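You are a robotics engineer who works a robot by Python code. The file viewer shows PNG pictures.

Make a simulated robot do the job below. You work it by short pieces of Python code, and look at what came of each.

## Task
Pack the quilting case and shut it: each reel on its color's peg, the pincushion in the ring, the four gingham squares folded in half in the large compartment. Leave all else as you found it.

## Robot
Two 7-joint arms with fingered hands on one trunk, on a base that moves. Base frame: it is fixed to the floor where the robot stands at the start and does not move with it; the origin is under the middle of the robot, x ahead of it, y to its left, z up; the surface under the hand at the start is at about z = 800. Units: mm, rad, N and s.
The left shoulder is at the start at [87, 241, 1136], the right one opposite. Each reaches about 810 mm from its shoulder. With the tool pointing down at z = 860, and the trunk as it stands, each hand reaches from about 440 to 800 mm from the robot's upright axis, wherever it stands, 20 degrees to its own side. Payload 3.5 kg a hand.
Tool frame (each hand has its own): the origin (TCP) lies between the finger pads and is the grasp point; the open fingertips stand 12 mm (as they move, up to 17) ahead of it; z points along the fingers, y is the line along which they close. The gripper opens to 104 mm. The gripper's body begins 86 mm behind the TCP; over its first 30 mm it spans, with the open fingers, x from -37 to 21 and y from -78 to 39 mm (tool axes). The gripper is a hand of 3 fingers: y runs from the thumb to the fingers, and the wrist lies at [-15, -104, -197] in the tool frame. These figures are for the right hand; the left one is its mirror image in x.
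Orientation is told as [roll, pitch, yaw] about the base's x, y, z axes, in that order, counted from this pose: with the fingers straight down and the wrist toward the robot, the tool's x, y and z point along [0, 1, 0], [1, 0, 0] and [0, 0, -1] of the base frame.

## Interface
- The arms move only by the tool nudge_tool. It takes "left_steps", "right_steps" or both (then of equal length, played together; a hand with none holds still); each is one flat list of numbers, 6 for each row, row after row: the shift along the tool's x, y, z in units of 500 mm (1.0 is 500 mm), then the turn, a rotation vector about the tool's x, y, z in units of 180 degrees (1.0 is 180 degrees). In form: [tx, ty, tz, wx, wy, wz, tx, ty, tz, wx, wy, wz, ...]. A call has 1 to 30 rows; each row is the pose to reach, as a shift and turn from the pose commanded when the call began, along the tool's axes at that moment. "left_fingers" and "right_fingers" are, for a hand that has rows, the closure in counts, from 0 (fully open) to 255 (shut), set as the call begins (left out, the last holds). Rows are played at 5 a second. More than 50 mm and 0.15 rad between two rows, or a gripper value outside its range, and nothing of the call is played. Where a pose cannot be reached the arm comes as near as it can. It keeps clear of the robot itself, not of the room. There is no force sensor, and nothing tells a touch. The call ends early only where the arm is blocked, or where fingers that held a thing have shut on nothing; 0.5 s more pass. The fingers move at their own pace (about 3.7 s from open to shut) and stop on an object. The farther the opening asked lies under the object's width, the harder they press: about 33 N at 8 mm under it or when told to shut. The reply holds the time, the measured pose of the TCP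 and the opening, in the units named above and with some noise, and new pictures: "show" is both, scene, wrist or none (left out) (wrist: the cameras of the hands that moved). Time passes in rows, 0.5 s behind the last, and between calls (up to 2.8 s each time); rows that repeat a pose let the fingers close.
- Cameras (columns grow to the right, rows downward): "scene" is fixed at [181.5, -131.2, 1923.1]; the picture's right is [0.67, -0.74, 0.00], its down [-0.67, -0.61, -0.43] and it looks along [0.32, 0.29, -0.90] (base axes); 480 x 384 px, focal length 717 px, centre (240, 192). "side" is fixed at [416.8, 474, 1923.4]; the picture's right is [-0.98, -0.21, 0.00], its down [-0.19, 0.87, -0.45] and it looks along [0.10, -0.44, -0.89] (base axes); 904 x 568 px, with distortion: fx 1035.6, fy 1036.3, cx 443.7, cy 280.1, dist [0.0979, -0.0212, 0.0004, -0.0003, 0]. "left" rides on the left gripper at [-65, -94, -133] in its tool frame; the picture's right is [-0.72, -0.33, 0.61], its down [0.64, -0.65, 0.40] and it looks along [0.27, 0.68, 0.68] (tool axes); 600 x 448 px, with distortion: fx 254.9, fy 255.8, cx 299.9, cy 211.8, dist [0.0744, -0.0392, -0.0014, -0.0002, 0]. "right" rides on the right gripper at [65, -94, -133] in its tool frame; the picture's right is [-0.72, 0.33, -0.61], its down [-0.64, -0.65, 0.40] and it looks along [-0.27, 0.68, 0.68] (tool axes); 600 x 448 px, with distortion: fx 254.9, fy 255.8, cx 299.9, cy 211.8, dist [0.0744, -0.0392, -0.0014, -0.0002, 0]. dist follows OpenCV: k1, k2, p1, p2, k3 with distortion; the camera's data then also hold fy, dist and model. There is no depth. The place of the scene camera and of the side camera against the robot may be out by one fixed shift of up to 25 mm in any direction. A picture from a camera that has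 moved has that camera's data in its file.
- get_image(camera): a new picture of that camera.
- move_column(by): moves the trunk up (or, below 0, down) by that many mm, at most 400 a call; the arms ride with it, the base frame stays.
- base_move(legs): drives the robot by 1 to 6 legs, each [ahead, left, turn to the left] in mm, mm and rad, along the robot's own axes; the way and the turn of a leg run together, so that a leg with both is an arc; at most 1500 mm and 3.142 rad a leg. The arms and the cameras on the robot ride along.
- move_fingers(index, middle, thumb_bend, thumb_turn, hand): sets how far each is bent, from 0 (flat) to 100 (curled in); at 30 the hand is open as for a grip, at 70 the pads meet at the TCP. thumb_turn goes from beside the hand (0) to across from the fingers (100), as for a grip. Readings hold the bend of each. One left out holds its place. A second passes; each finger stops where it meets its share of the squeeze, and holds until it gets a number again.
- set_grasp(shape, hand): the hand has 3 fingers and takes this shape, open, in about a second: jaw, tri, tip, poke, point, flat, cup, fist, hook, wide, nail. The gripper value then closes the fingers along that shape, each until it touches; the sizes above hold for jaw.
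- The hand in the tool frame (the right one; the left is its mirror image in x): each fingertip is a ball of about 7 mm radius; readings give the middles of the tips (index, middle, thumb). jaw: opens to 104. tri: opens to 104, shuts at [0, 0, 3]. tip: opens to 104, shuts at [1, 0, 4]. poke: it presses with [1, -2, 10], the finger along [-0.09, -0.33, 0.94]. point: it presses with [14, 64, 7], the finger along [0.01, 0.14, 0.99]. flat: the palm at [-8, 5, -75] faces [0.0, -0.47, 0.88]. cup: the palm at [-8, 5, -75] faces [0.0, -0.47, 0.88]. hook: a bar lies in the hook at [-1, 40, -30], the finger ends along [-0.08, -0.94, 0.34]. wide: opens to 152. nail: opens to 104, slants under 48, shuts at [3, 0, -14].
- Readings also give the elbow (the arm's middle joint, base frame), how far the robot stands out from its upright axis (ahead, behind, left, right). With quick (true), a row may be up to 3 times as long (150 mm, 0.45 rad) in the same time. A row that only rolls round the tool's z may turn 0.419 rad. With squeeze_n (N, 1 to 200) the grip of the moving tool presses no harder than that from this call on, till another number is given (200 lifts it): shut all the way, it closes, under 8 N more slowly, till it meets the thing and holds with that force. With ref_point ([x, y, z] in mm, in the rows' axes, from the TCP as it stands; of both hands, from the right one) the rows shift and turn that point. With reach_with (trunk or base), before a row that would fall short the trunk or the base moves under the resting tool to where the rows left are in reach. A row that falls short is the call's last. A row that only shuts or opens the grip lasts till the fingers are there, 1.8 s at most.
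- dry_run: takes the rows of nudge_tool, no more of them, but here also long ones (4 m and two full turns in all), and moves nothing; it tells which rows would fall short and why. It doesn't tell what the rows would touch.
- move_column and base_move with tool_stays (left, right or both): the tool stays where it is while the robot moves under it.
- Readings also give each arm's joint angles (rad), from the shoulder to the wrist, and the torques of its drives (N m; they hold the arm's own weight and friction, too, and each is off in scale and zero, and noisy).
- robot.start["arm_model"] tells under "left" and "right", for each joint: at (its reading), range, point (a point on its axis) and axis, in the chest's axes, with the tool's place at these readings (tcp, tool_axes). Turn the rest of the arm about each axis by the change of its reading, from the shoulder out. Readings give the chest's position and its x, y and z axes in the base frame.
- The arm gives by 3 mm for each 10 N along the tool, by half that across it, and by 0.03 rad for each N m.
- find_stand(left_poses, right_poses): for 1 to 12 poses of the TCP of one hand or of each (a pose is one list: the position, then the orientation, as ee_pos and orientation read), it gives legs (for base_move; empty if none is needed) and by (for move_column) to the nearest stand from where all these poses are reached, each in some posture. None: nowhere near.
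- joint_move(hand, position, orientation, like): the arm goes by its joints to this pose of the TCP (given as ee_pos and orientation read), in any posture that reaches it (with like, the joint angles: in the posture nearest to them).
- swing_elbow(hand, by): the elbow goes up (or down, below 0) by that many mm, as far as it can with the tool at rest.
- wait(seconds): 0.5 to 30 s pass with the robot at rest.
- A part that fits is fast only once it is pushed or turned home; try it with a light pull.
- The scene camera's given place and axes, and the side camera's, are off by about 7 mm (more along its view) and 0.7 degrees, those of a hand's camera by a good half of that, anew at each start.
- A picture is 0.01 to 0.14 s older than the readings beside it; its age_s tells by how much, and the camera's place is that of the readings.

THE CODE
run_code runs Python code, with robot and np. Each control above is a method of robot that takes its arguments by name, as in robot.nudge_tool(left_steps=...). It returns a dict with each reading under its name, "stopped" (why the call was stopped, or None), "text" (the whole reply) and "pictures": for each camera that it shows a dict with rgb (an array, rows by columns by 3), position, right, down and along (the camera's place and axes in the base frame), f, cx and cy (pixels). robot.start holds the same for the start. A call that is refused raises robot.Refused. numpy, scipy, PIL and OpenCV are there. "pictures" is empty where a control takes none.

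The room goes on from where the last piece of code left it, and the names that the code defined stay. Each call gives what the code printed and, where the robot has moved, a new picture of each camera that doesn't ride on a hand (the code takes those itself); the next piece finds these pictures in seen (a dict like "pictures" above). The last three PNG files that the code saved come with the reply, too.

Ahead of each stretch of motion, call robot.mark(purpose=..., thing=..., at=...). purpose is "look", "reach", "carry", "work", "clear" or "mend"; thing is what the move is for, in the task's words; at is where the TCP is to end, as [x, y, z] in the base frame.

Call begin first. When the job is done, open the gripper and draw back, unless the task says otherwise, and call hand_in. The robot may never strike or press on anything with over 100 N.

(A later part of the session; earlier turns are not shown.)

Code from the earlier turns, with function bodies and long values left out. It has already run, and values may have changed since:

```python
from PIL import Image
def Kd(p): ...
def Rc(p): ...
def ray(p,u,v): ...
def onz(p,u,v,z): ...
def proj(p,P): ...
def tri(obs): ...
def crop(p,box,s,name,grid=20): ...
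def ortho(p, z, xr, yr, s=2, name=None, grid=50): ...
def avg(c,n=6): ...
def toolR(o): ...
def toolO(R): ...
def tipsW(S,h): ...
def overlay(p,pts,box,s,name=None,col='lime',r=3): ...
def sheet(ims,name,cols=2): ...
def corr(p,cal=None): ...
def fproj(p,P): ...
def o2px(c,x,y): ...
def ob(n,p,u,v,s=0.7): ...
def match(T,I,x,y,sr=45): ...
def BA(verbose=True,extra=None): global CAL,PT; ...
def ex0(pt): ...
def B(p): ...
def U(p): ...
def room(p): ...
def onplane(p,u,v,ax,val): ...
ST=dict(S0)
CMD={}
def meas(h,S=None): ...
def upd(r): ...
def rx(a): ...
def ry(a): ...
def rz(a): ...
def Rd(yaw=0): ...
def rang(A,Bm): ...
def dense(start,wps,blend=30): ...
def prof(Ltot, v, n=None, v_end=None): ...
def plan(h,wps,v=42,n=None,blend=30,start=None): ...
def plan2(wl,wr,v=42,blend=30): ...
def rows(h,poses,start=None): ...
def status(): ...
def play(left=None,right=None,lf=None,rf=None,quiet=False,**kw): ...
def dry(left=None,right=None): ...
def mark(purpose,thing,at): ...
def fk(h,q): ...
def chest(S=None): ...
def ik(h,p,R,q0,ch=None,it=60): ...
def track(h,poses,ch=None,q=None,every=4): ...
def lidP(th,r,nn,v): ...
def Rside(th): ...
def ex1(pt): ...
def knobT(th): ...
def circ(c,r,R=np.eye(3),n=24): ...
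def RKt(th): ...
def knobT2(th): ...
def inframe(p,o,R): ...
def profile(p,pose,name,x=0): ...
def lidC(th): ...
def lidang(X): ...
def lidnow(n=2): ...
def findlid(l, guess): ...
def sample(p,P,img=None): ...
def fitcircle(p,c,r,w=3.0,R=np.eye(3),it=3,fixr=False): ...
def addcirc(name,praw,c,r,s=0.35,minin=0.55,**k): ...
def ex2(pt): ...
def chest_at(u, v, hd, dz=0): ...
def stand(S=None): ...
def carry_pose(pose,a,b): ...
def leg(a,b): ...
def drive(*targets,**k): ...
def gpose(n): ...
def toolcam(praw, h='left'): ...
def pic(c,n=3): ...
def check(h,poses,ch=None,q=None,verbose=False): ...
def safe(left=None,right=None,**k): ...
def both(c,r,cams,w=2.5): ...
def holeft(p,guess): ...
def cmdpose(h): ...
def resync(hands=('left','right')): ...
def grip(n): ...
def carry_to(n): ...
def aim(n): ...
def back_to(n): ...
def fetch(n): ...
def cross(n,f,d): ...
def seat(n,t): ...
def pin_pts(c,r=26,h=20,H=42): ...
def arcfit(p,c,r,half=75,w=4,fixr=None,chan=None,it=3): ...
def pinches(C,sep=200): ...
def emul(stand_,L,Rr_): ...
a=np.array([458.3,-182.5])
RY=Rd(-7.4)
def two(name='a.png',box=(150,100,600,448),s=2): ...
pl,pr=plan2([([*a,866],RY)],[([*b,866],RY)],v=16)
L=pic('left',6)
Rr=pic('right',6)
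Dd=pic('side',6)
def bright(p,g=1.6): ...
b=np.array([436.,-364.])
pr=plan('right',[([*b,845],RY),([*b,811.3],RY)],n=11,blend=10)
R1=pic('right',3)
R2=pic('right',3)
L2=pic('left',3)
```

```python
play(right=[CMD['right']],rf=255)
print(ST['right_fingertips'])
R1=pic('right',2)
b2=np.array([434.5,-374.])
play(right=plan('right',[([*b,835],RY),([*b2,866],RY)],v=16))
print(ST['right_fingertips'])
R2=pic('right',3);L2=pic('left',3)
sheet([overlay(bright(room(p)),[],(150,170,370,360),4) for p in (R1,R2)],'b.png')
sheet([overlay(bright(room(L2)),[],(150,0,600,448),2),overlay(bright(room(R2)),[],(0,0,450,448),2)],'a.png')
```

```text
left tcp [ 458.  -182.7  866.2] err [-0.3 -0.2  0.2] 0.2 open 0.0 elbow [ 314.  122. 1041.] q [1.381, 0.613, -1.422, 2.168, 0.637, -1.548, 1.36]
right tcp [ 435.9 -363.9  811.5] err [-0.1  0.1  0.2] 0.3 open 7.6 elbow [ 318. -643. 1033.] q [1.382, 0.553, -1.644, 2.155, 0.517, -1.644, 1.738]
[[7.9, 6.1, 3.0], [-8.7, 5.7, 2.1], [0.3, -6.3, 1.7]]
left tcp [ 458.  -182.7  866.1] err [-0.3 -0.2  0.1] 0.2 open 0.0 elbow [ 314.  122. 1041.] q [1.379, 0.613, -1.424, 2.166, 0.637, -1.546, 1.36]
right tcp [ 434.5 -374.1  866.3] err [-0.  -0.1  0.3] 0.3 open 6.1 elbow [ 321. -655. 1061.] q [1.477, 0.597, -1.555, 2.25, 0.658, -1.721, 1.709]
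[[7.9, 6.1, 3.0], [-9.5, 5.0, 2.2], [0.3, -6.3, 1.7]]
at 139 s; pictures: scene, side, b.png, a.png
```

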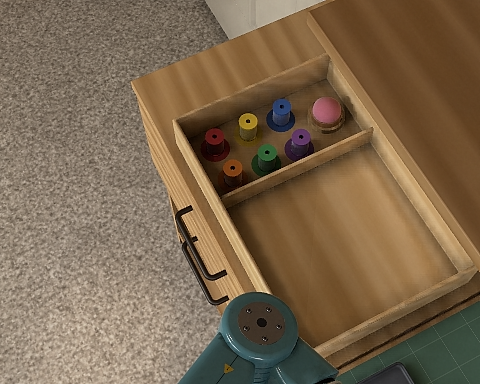

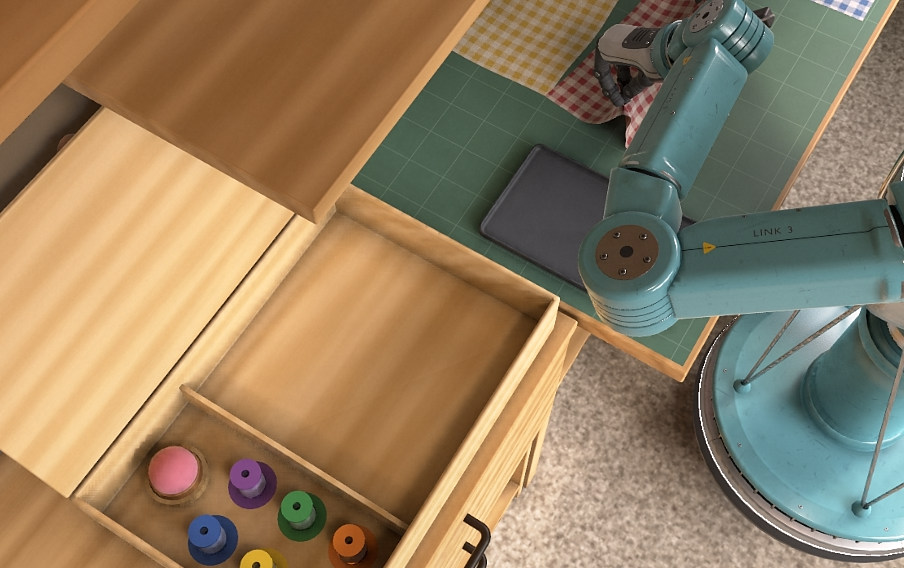

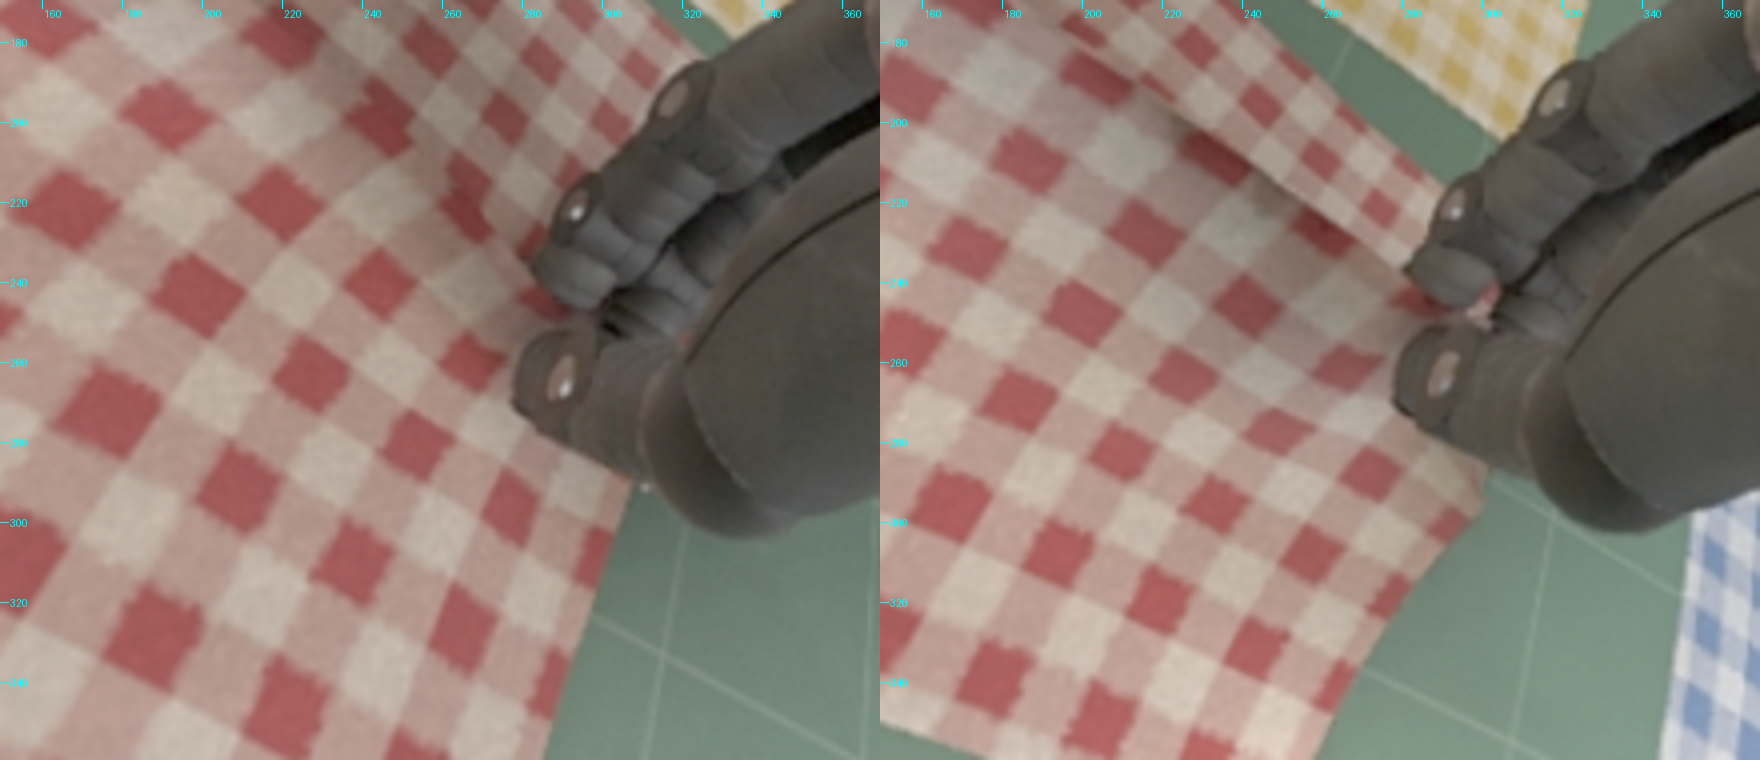

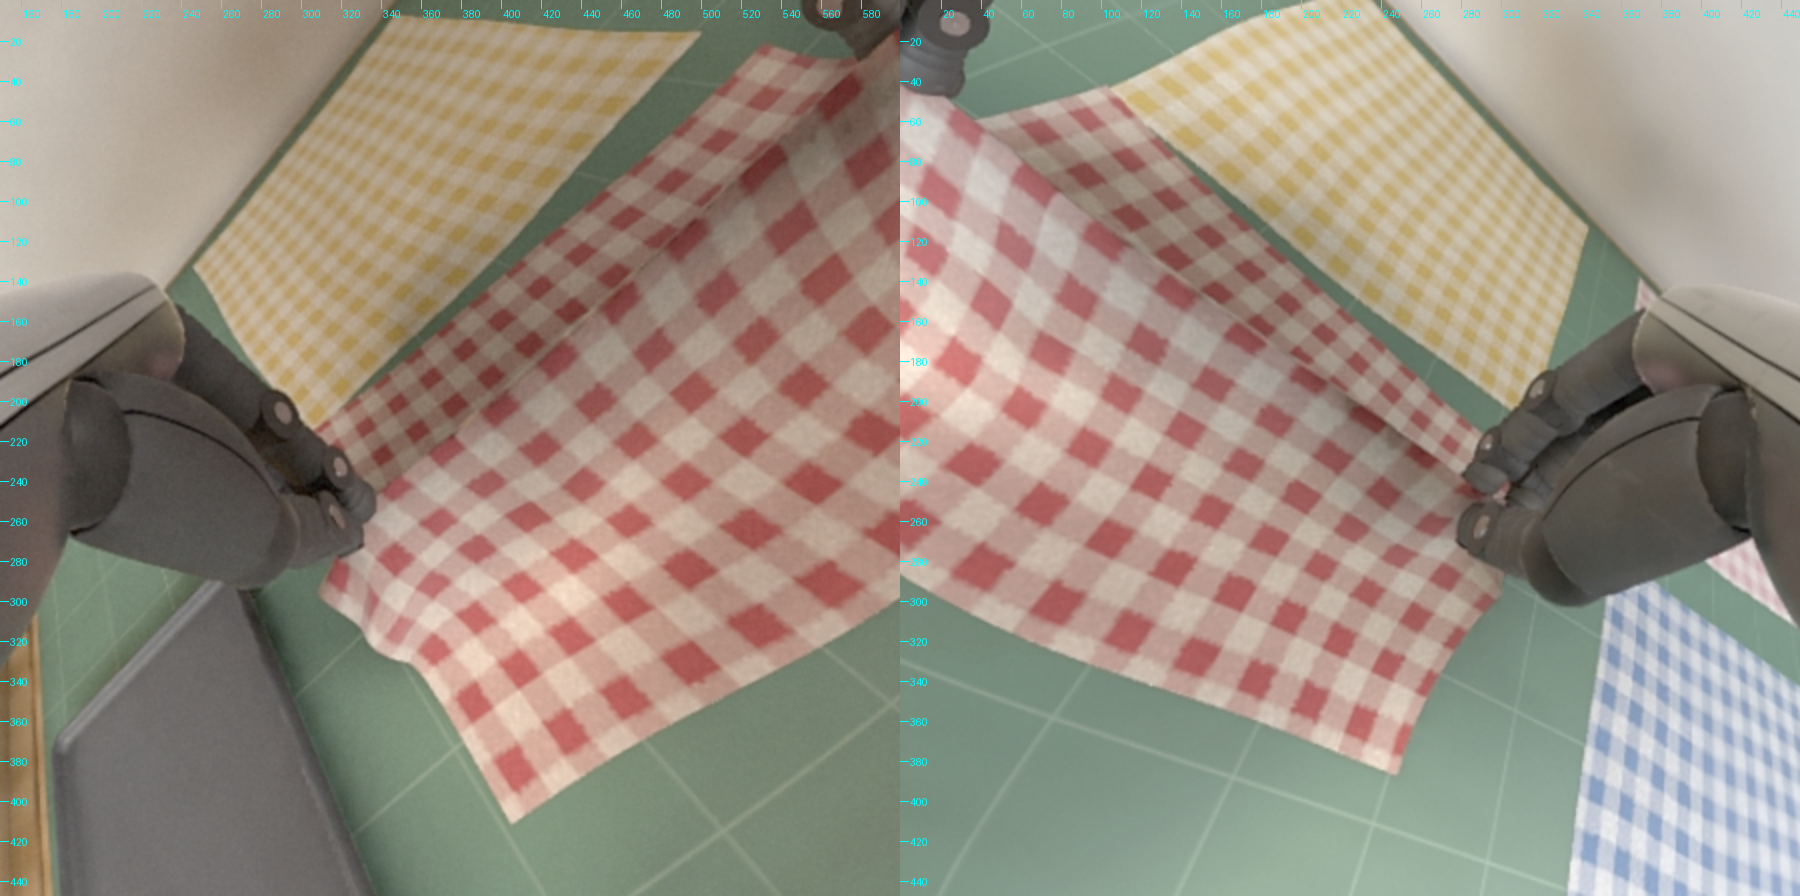

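```python
RT=ry(-15)@Rd(); SEP=192.
def pair(m,z,R,sep=None,yaw=0):
    d=rz(yaw)@np.array([0,(sep or SEP)/2,0]); c=np.array([m[0],m[1],z]); return (c+d,R),(c-d,R)
def both_plan(wps,v=30,blend=25):
    return plan2([w[0] for w in wps],[w[1] for w in wps],v=v,blend=blend)
mark('carry','red gingham square',[510,251,822])
sv=stand()[1]
pl,pr=both_plan([pair([446.3,-278.3],935,RY,192.5,-7),pair([480,sv],1015,RT)],v=25)
safe(pl,pr)
print(ST['left_fingertips'],ST['right_fingertips'])
R2=pic('right',3);L2=pic('left',3)
sheet([overlay(bright(room(L2),1.3),[],(150,0,600,448),2),overlay(bright(room(R2),1.3),[],(0,0,450,448),2)],'a.png')
overlay(room(pic('side',3)),[],(480,0,820,220),4,'b.png')
```

```text
left tcp [ 479.9 -173.1 1015.7] err [-0.1 -0.7  0.7] 0.2 open 0.0 elbow [ 335.  113. 1107.] q [1.625, 0.576, -1.26, 2.283, 0.702, -1.826, 1.449]
right tcp [ 479.7 -364.6 1015.1] err [-0.3 -0.2  0.1] 0.2 open 6.1 elbow [ 332. -655. 1132.] q [1.73, 0.597, -1.368, 2.281, 0.754, -1.763, 1.52]
[[-9.0, -1.8, 2.9], [9.9, -2.9, 2.2], [-0.1, -5.6, 2.8]] [[7.9, 6.1, 3.0], [-9.5, 5.0, 2.2], [0.3, -6.3, 1.7]]
at 142 s; pictures: scene, side, a.png, b.png
```

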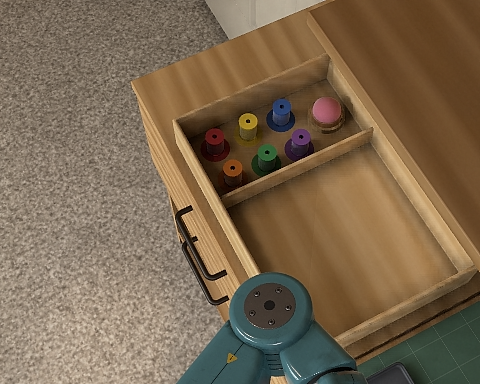

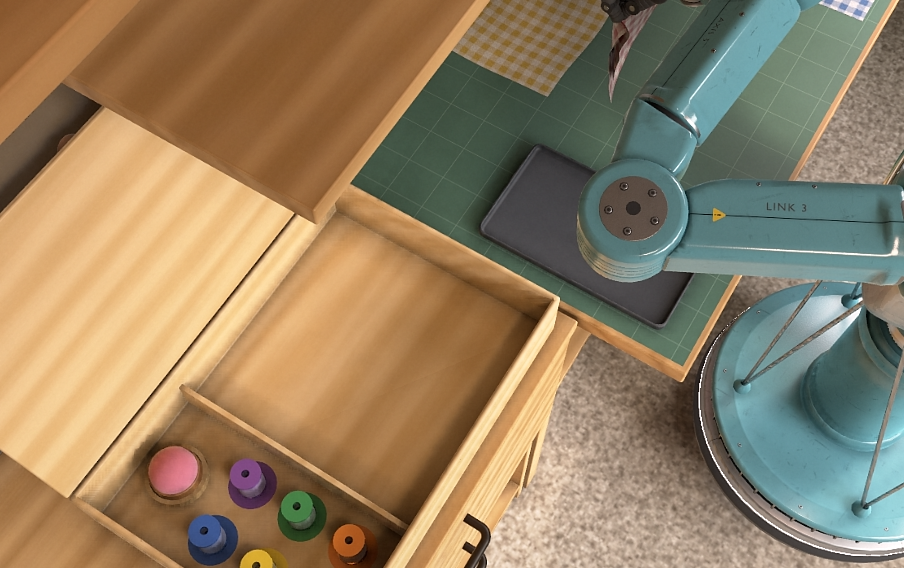

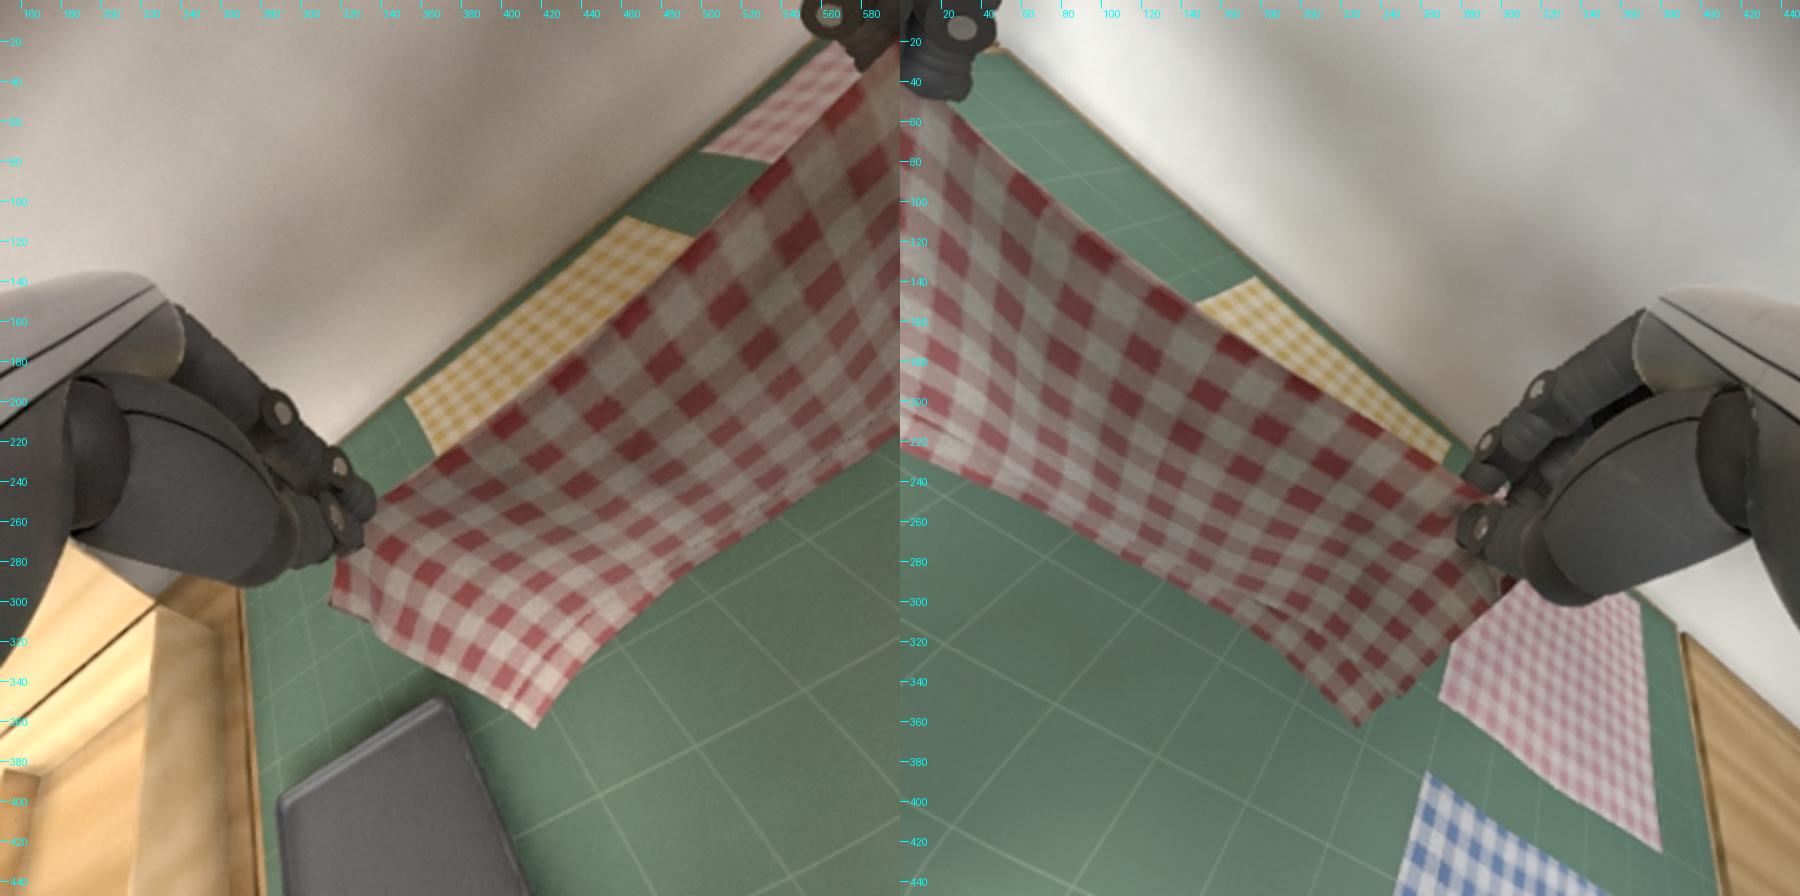

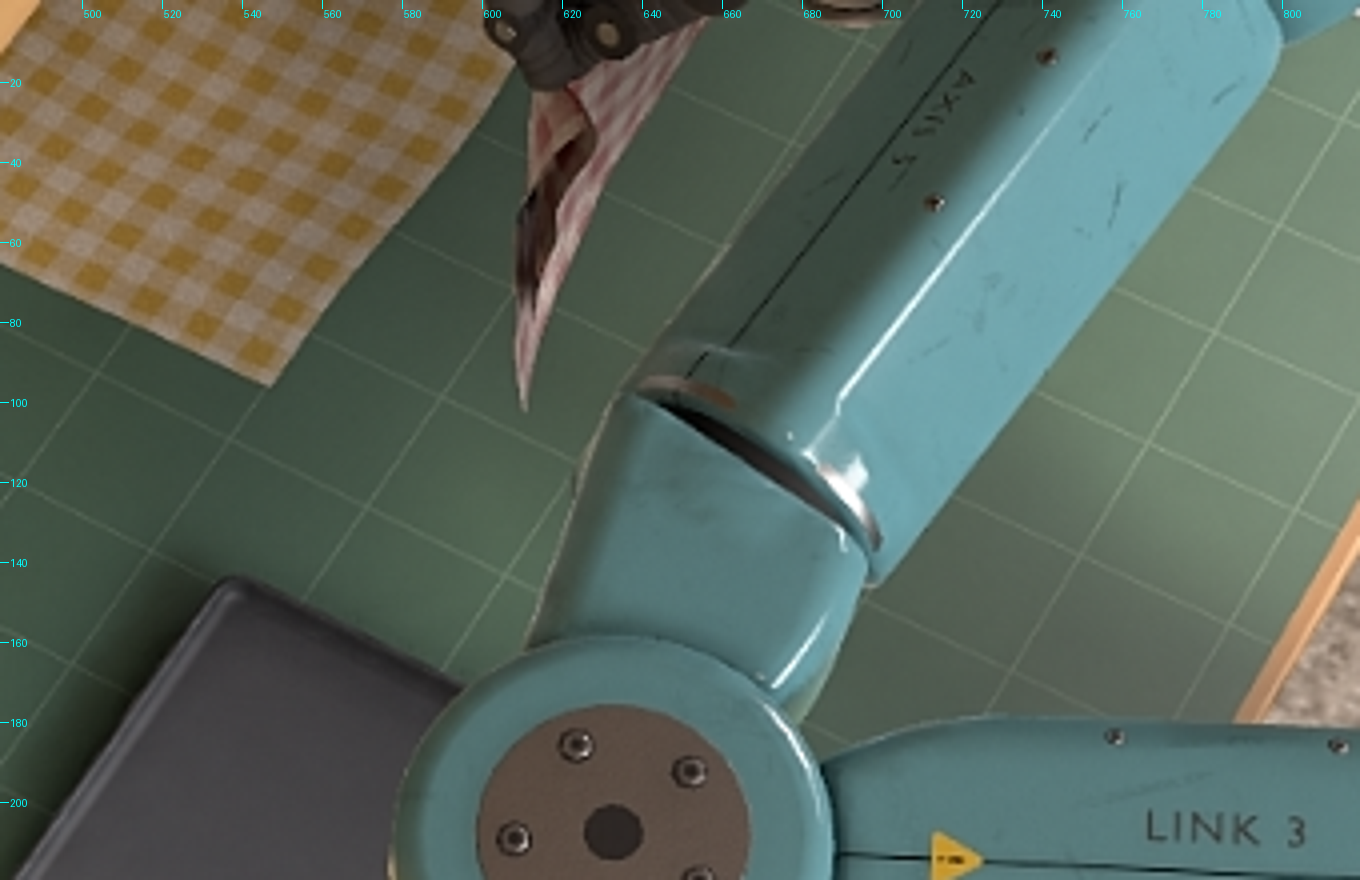

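```python
def frontview(ps,u,vc,zr,name='a.png',s=3):
    M=np.array([[0,0,1.],[0,1,0],[-1,0,0]]).T   # up=z, left=v, normal=-u
    o=[]
    for p in ps:
        ortho(inframe(bright(room(p),1.3),np.array([u,0,0.]),M),0,zr,(vc-150,vc+150),s,'t.png',grid=20); o.append(Image.open('t.png').copy())
    sheet(o,name)
frontview([L2,R2],482,sv,(850,1040))
l,r_,d_=room(L2),room(R2),room(pic('side',2))
print(tri([(l,417,363),(d_,610.5,102)]))
```

```text
(array([ 461.46 , -160.767,  872.599]), [array([-0.5, -1. ]), array([0.4, 0.5])])
at 142 s; pictures: t.png, a.png
```

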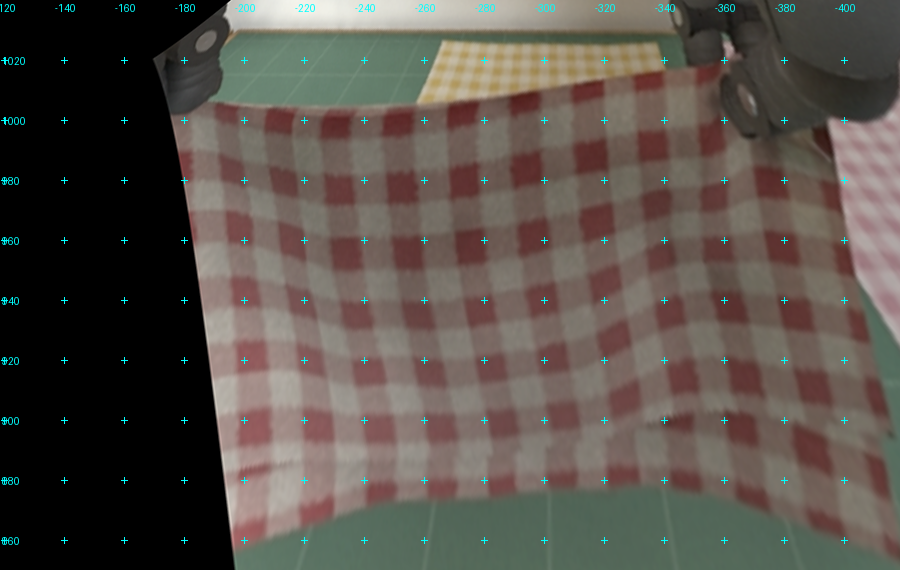

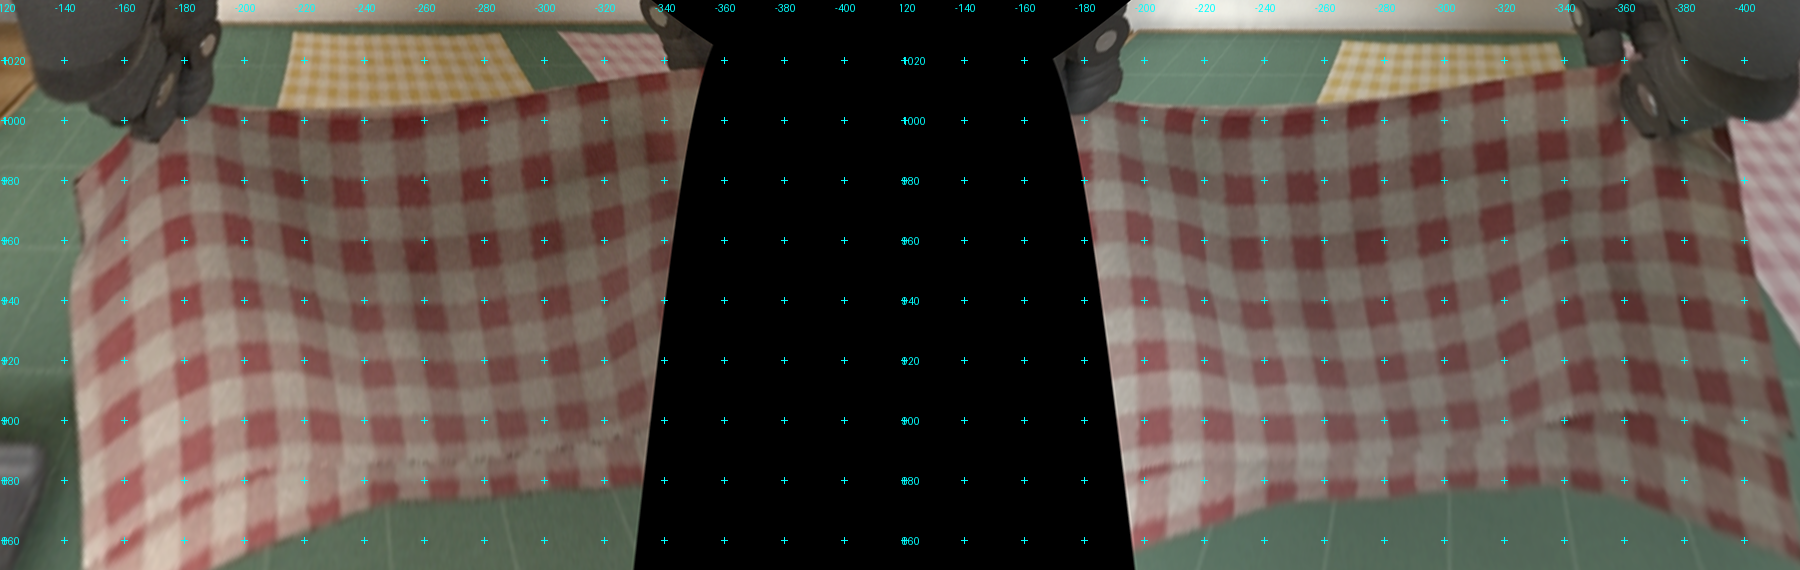

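```python
pl,pr=both_plan([pair([490,sv],1042,RT)],v=25)
safe(pl,pr,quiet=True)
r=drive([-20,258,0])
print(ST['left_fingertips'],ST['right_fingertips'])
R2=pic('right',3);L2=pic('left',3)
sheet([overlay(bright(room(L2),1.3),[],(150,0,600,448),2),overlay(bright(room(R2),1.3),[],(0,0,450,448),2)],'a.png')
```

```text
legs [[-1.409, 526.393, 0.003]] stopped None stand [-18.7 254.   -0.6]
left tcp [ 493.5  349.8 1042. ] err [-0.4  0.2  0.2] 0.1 open 0.0 elbow [ 342.  634. 1125.] q [1.688, 0.565, -1.223, 2.227, 0.771, -1.819, 1.408]
right tcp [ 491.3  158.1 1042.1] err [-0.   0.1 -0.2] 0.1 open 6.1 elbow [ 332. -130. 1150.] q [1.792, 0.588, -1.333, 2.224, 0.827, -1.752, 1.478]
[[-9.0, -1.8, 2.9], [9.9, -2.9, 2.2], [-0.1, -5.6, 2.8]] [[7.9, 6.1, 3.0], [-9.5, 5.0, 2.2], [0.3, -6.3, 1.7]]
at 147 s; pictures: scene, side, a.png
```

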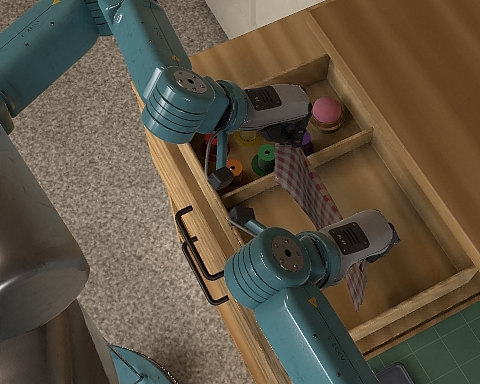

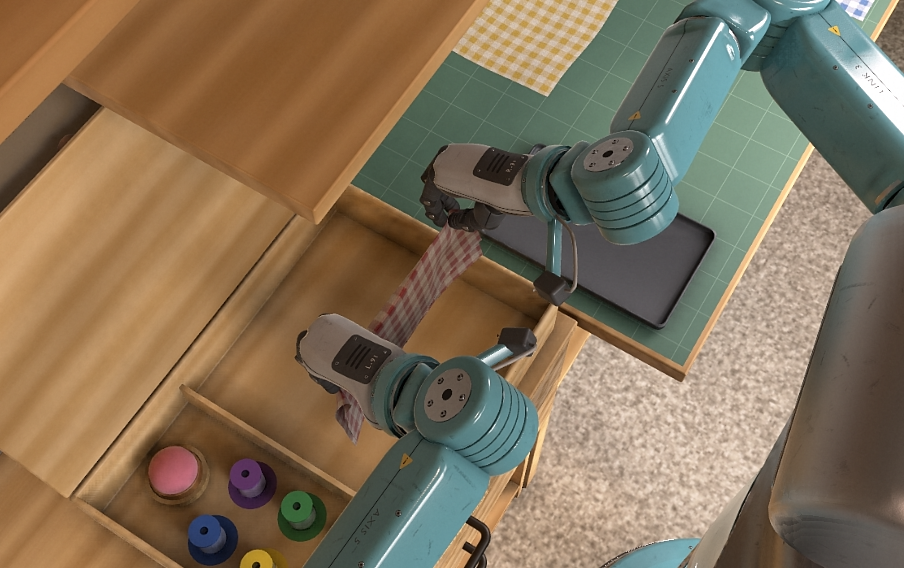

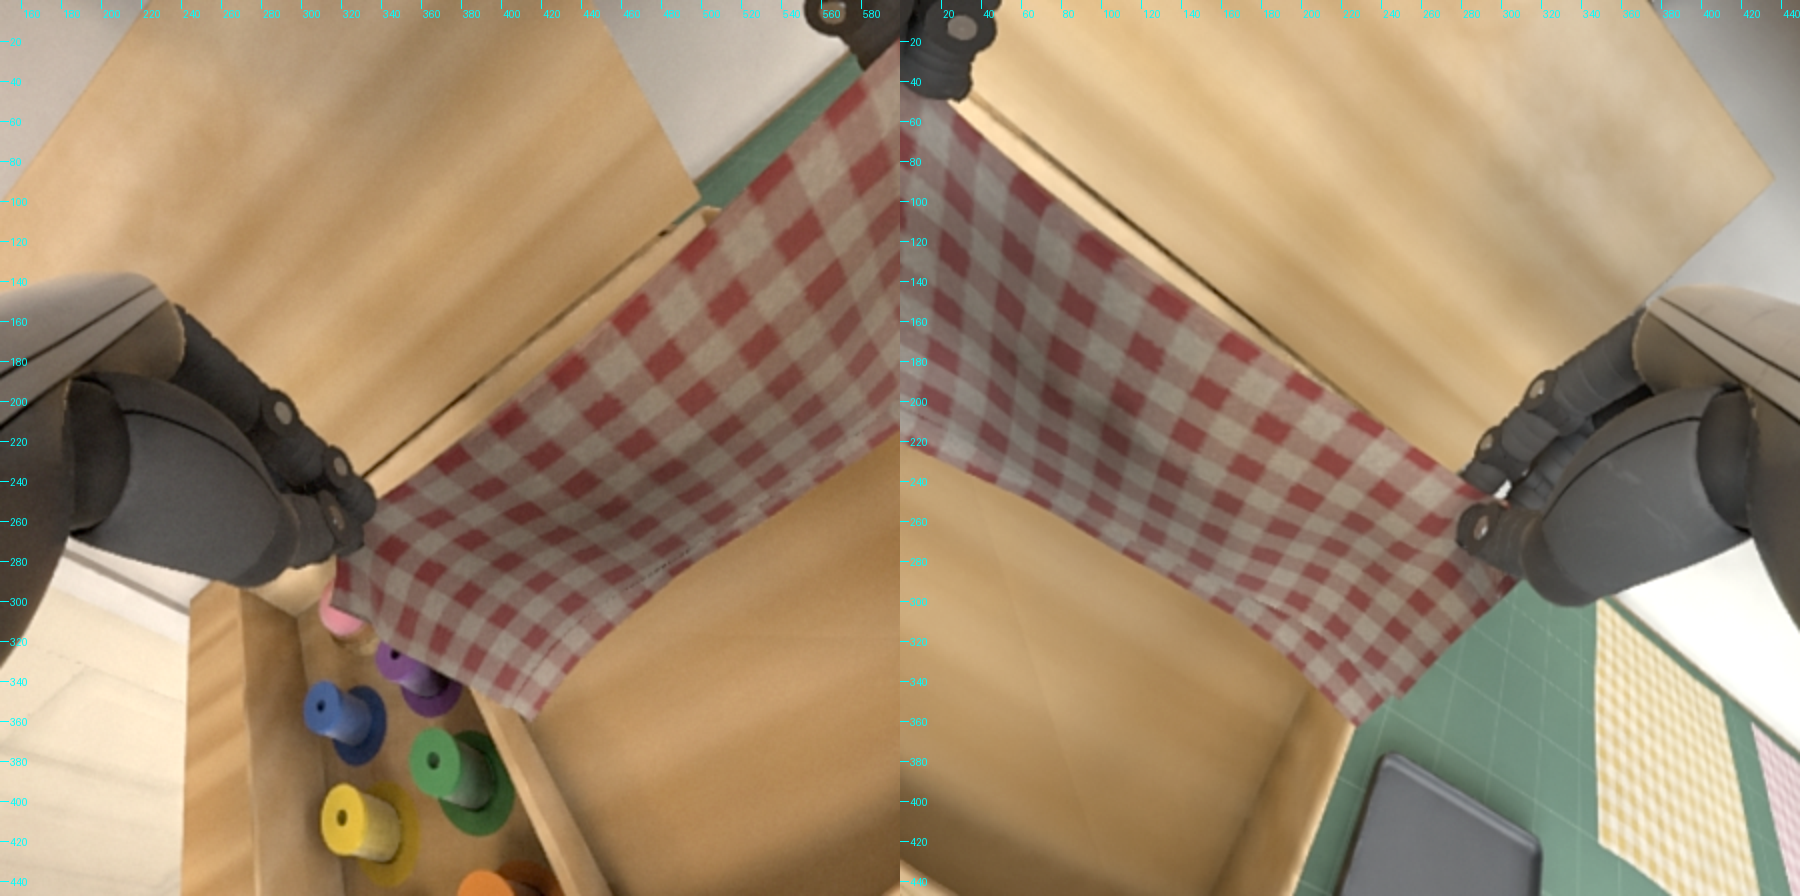

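```python
VC=254
mark('carry','red gingham square',[622,VC,824])
pl,pr=both_plan([pair([452,VC],958,RT),pair([495,VC],922,RT),pair([622,VC],824,RT)],v=22,blend=15)
print(np.array([p for p,R in pl]).round().tolist())
safe(pl,pr)
print(ST['left_fingertips'],ST['right_fingertips'])
def look3():
    global R2,L2,D2,S2
    R2=pic('right',3);L2=pic('left',3);D2=pic('side',3);S2=pic('scene',3)
    sheet([overlay(bright(room(L2),1.3),[],(150,0,600,448),2),overlay(bright(room(R2),1.3),[],(0,0,450,448),2)],'a.png')
    o=[]
    for p in (S2,D2):
        ortho(room(p),808,(370,710),(90,420),2.6,'t.png'); o.append(Image.open('t.png').copy())
    sheet(o,'t.png')
look3()
```

```text
[[491.0, 350.0, 1035.0], [483.0, 350.0, 1021.0], [474.0, 350.0, 1002.0], [465.0, 350.0, 984.0], [457.0, 350.0, 965.0], [462.0, 350.0, 950.0], [477.0, 350.0, 937.0], [493.0, 350.0, 924.0], [509.0, 350.0, 911.0], [526.0, 350.0, 898.0], [542.0, 350.0, 886.0], [558.0, 350.0, 873.0], [575.0, 350.0, 861.0], [591.0, 350.0, 848.0], [607.0, 350.0, 835.0], [618.0, 350.0, 827.0], [622.0, 350.0, 824.0]]
left tcp [621.8 349.9 824.4] err [-0.2 -0.1  0.4] 0.2 open 0.0 elbow [ 334.  607. 1027.] q [1.365, 0.471, -1.51, 1.607, 0.321, -1.18, 1.391]
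right tcp [621.3 158.2 823.7] err [-0.7  0.2 -0.3] 0.2 open 6.1 elbow [ 334.  -95. 1046.] q [1.449, 0.466, -1.625, 1.597, 0.367, -1.127, 1.454]
[[-9.8, -0.4, 3.9], [10.3, -4.8, 1.7], [-0.1, -4.6, 3.5]] [[7.9, 6.1, 3.0], [-9.5, 5.0, 2.2], [0.3, -6.3, 1.7]]
at 150 s; pictures: scene, side, a.png, t.png
```

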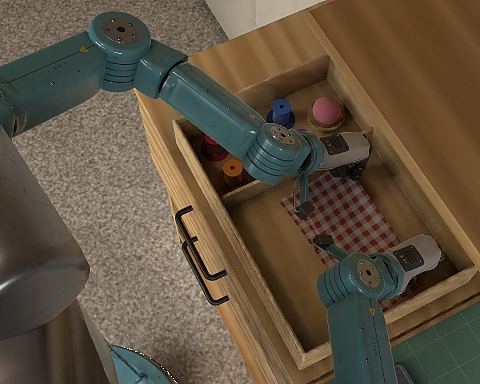

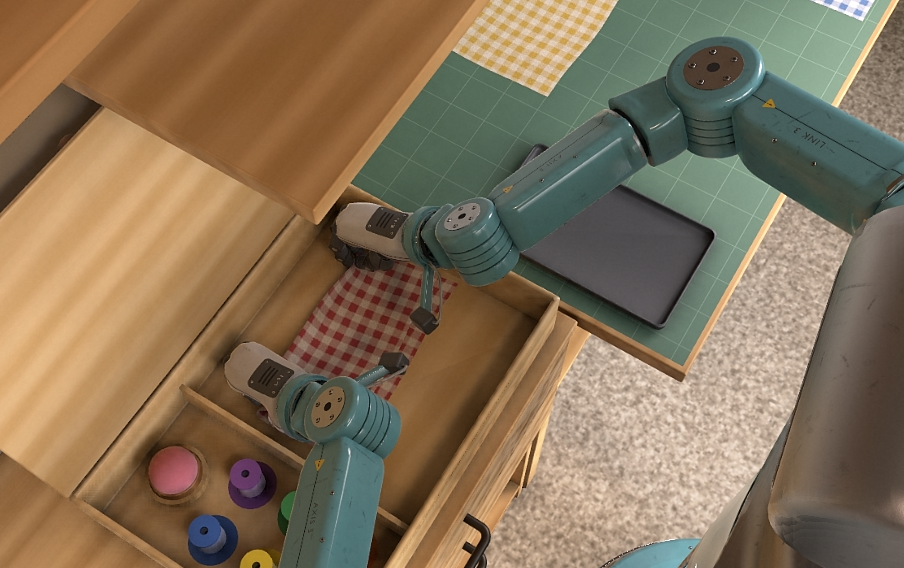

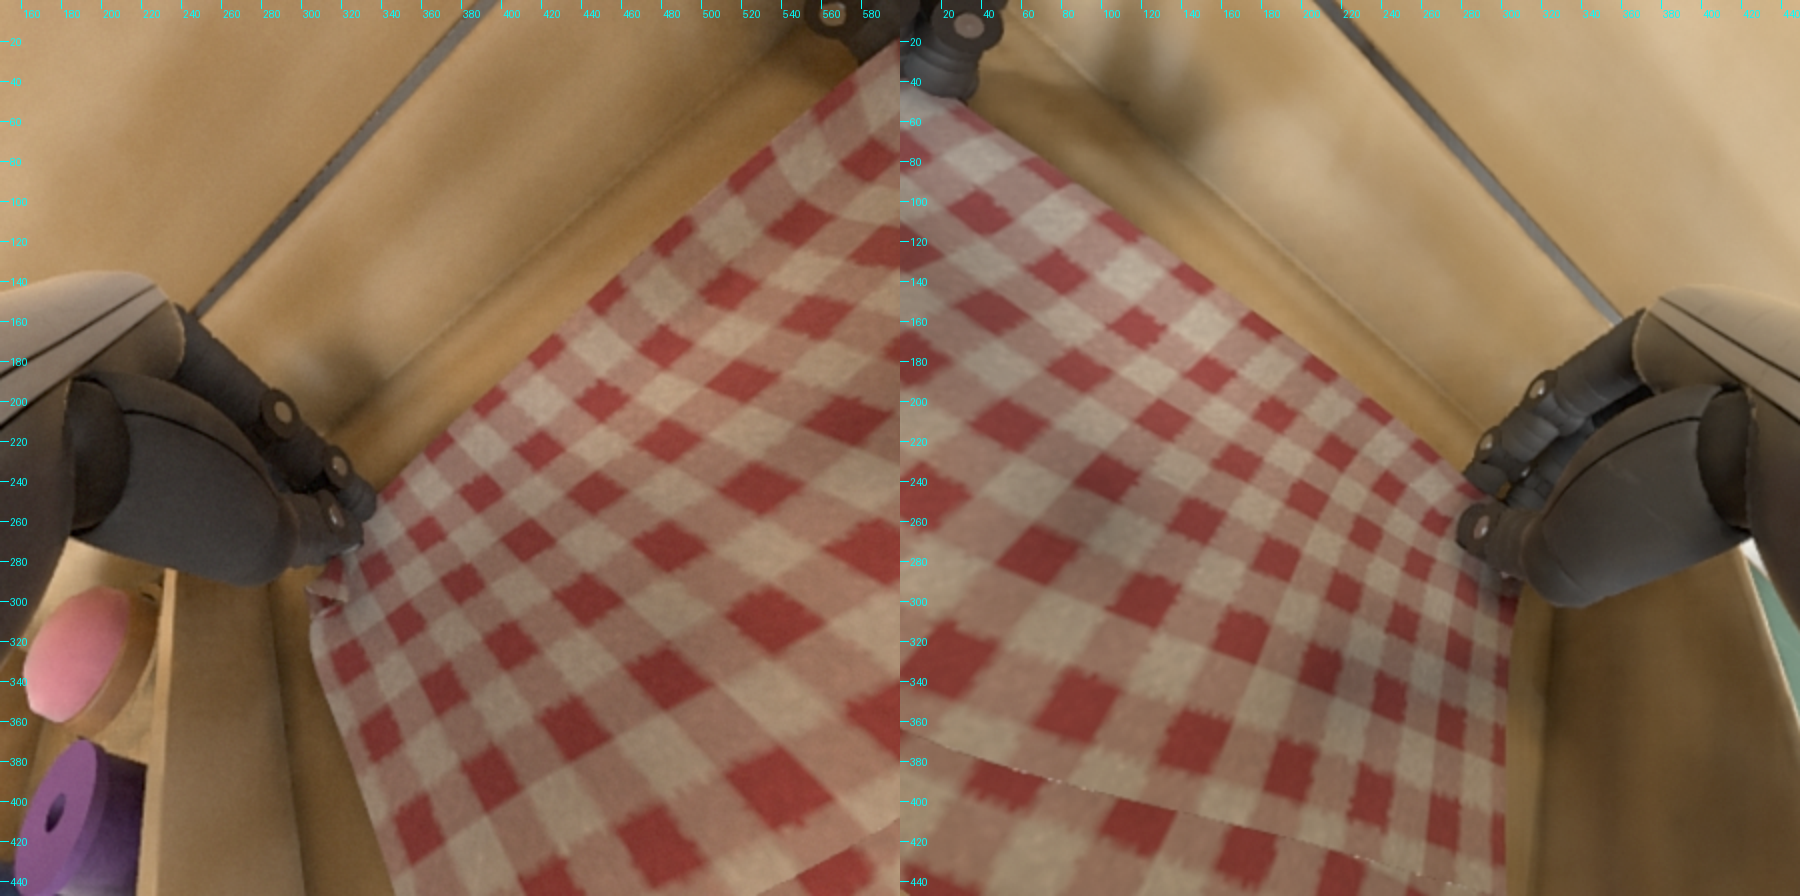

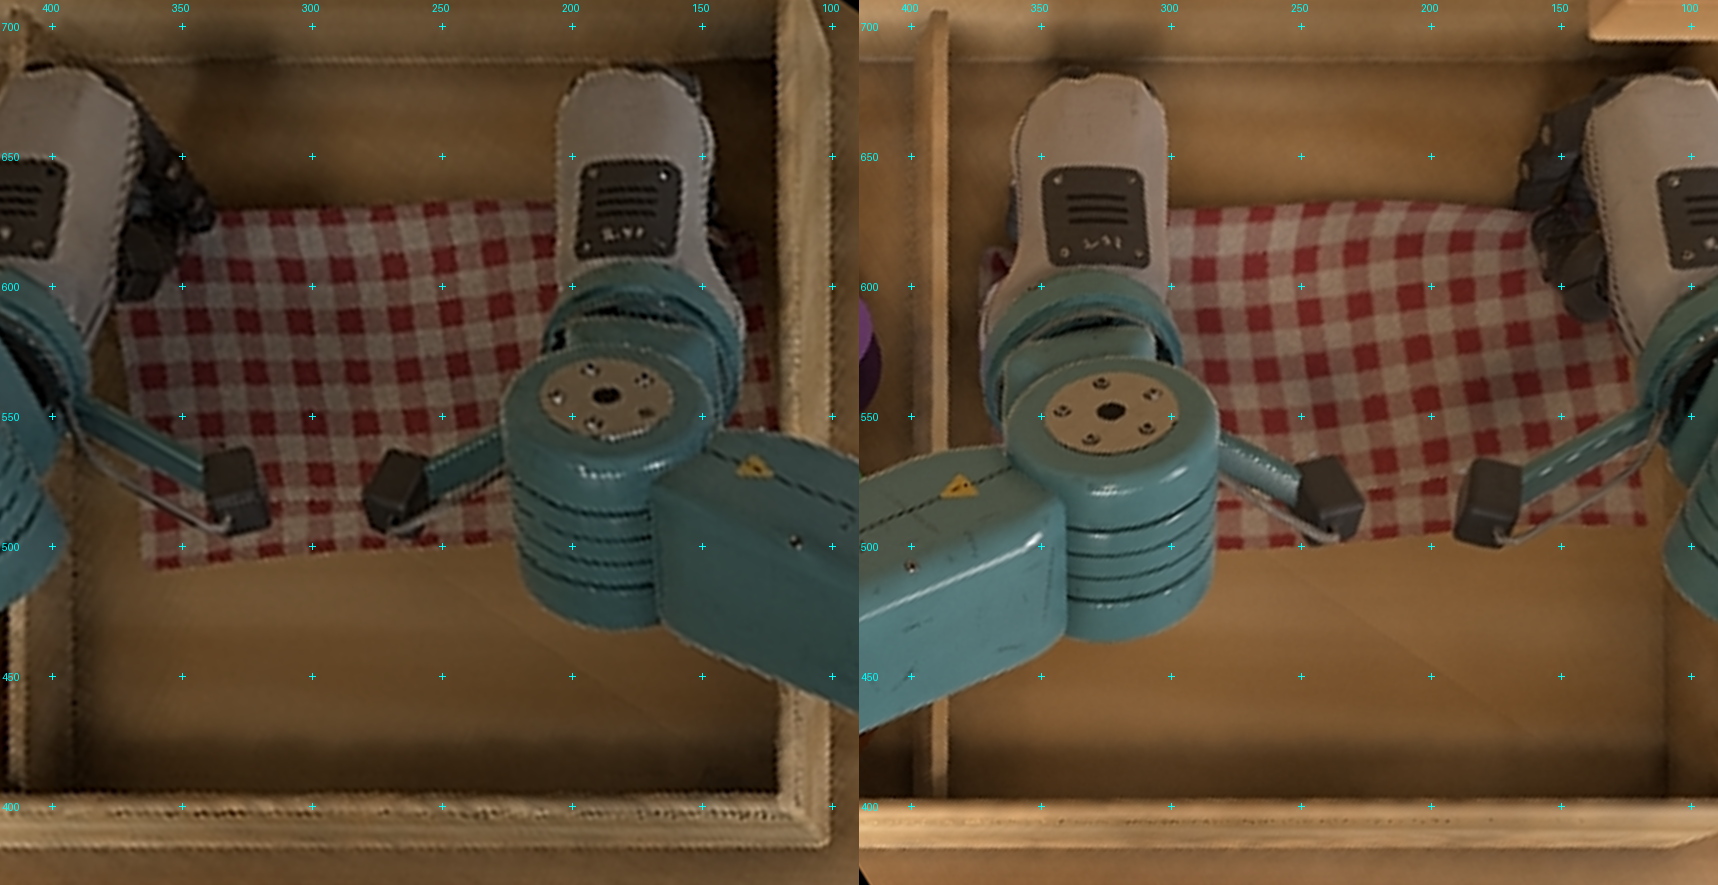

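```python
mark('clear','red gingham square',[560,VC,950])
play([CMD['left']],[CMD['right']],lf=175,rf=175)
La,Ra=two('b.png')
pl,pr=both_plan([pair([618,VC],865,RT),pair([560,VC],950,RT)],v=30,blend=20)
safe(pl,pr)
look3()
```

```text
left tcp [621.9 350.  825.8] err [-0.1 -0.   1.8] 0.1 open 31.0 elbow [ 334.  607. 1028.] q [1.367, 0.471, -1.508, 1.609, 0.323, -1.182, 1.391]
right tcp [622.2 158.  825.8] err [0.2 0.  1.8] 0.2 open 32.8 elbow [ 334.  -95. 1047.] q [1.452, 0.466, -1.623, 1.597, 0.368, -1.127, 1.452]
left tcp [559.3 349.9 950.2] err [-0.7 -0.1  0.2] 0.1 open 32.8 elbow [ 338.  635. 1083.] q [1.55, 0.571, -1.398, 2.005, 0.539, -1.531, 1.381]
right tcp [559.4 157.7 949.5] err [-0.6 -0.3 -0.5] 0.2 open 33.8 elbow [ 332. -128. 1107.] q [1.655, 0.583, -1.518, 1.997, 0.592, -1.452, 1.44]
at 154 s; pictures: scene, side, b.png, a.png, t.png
```

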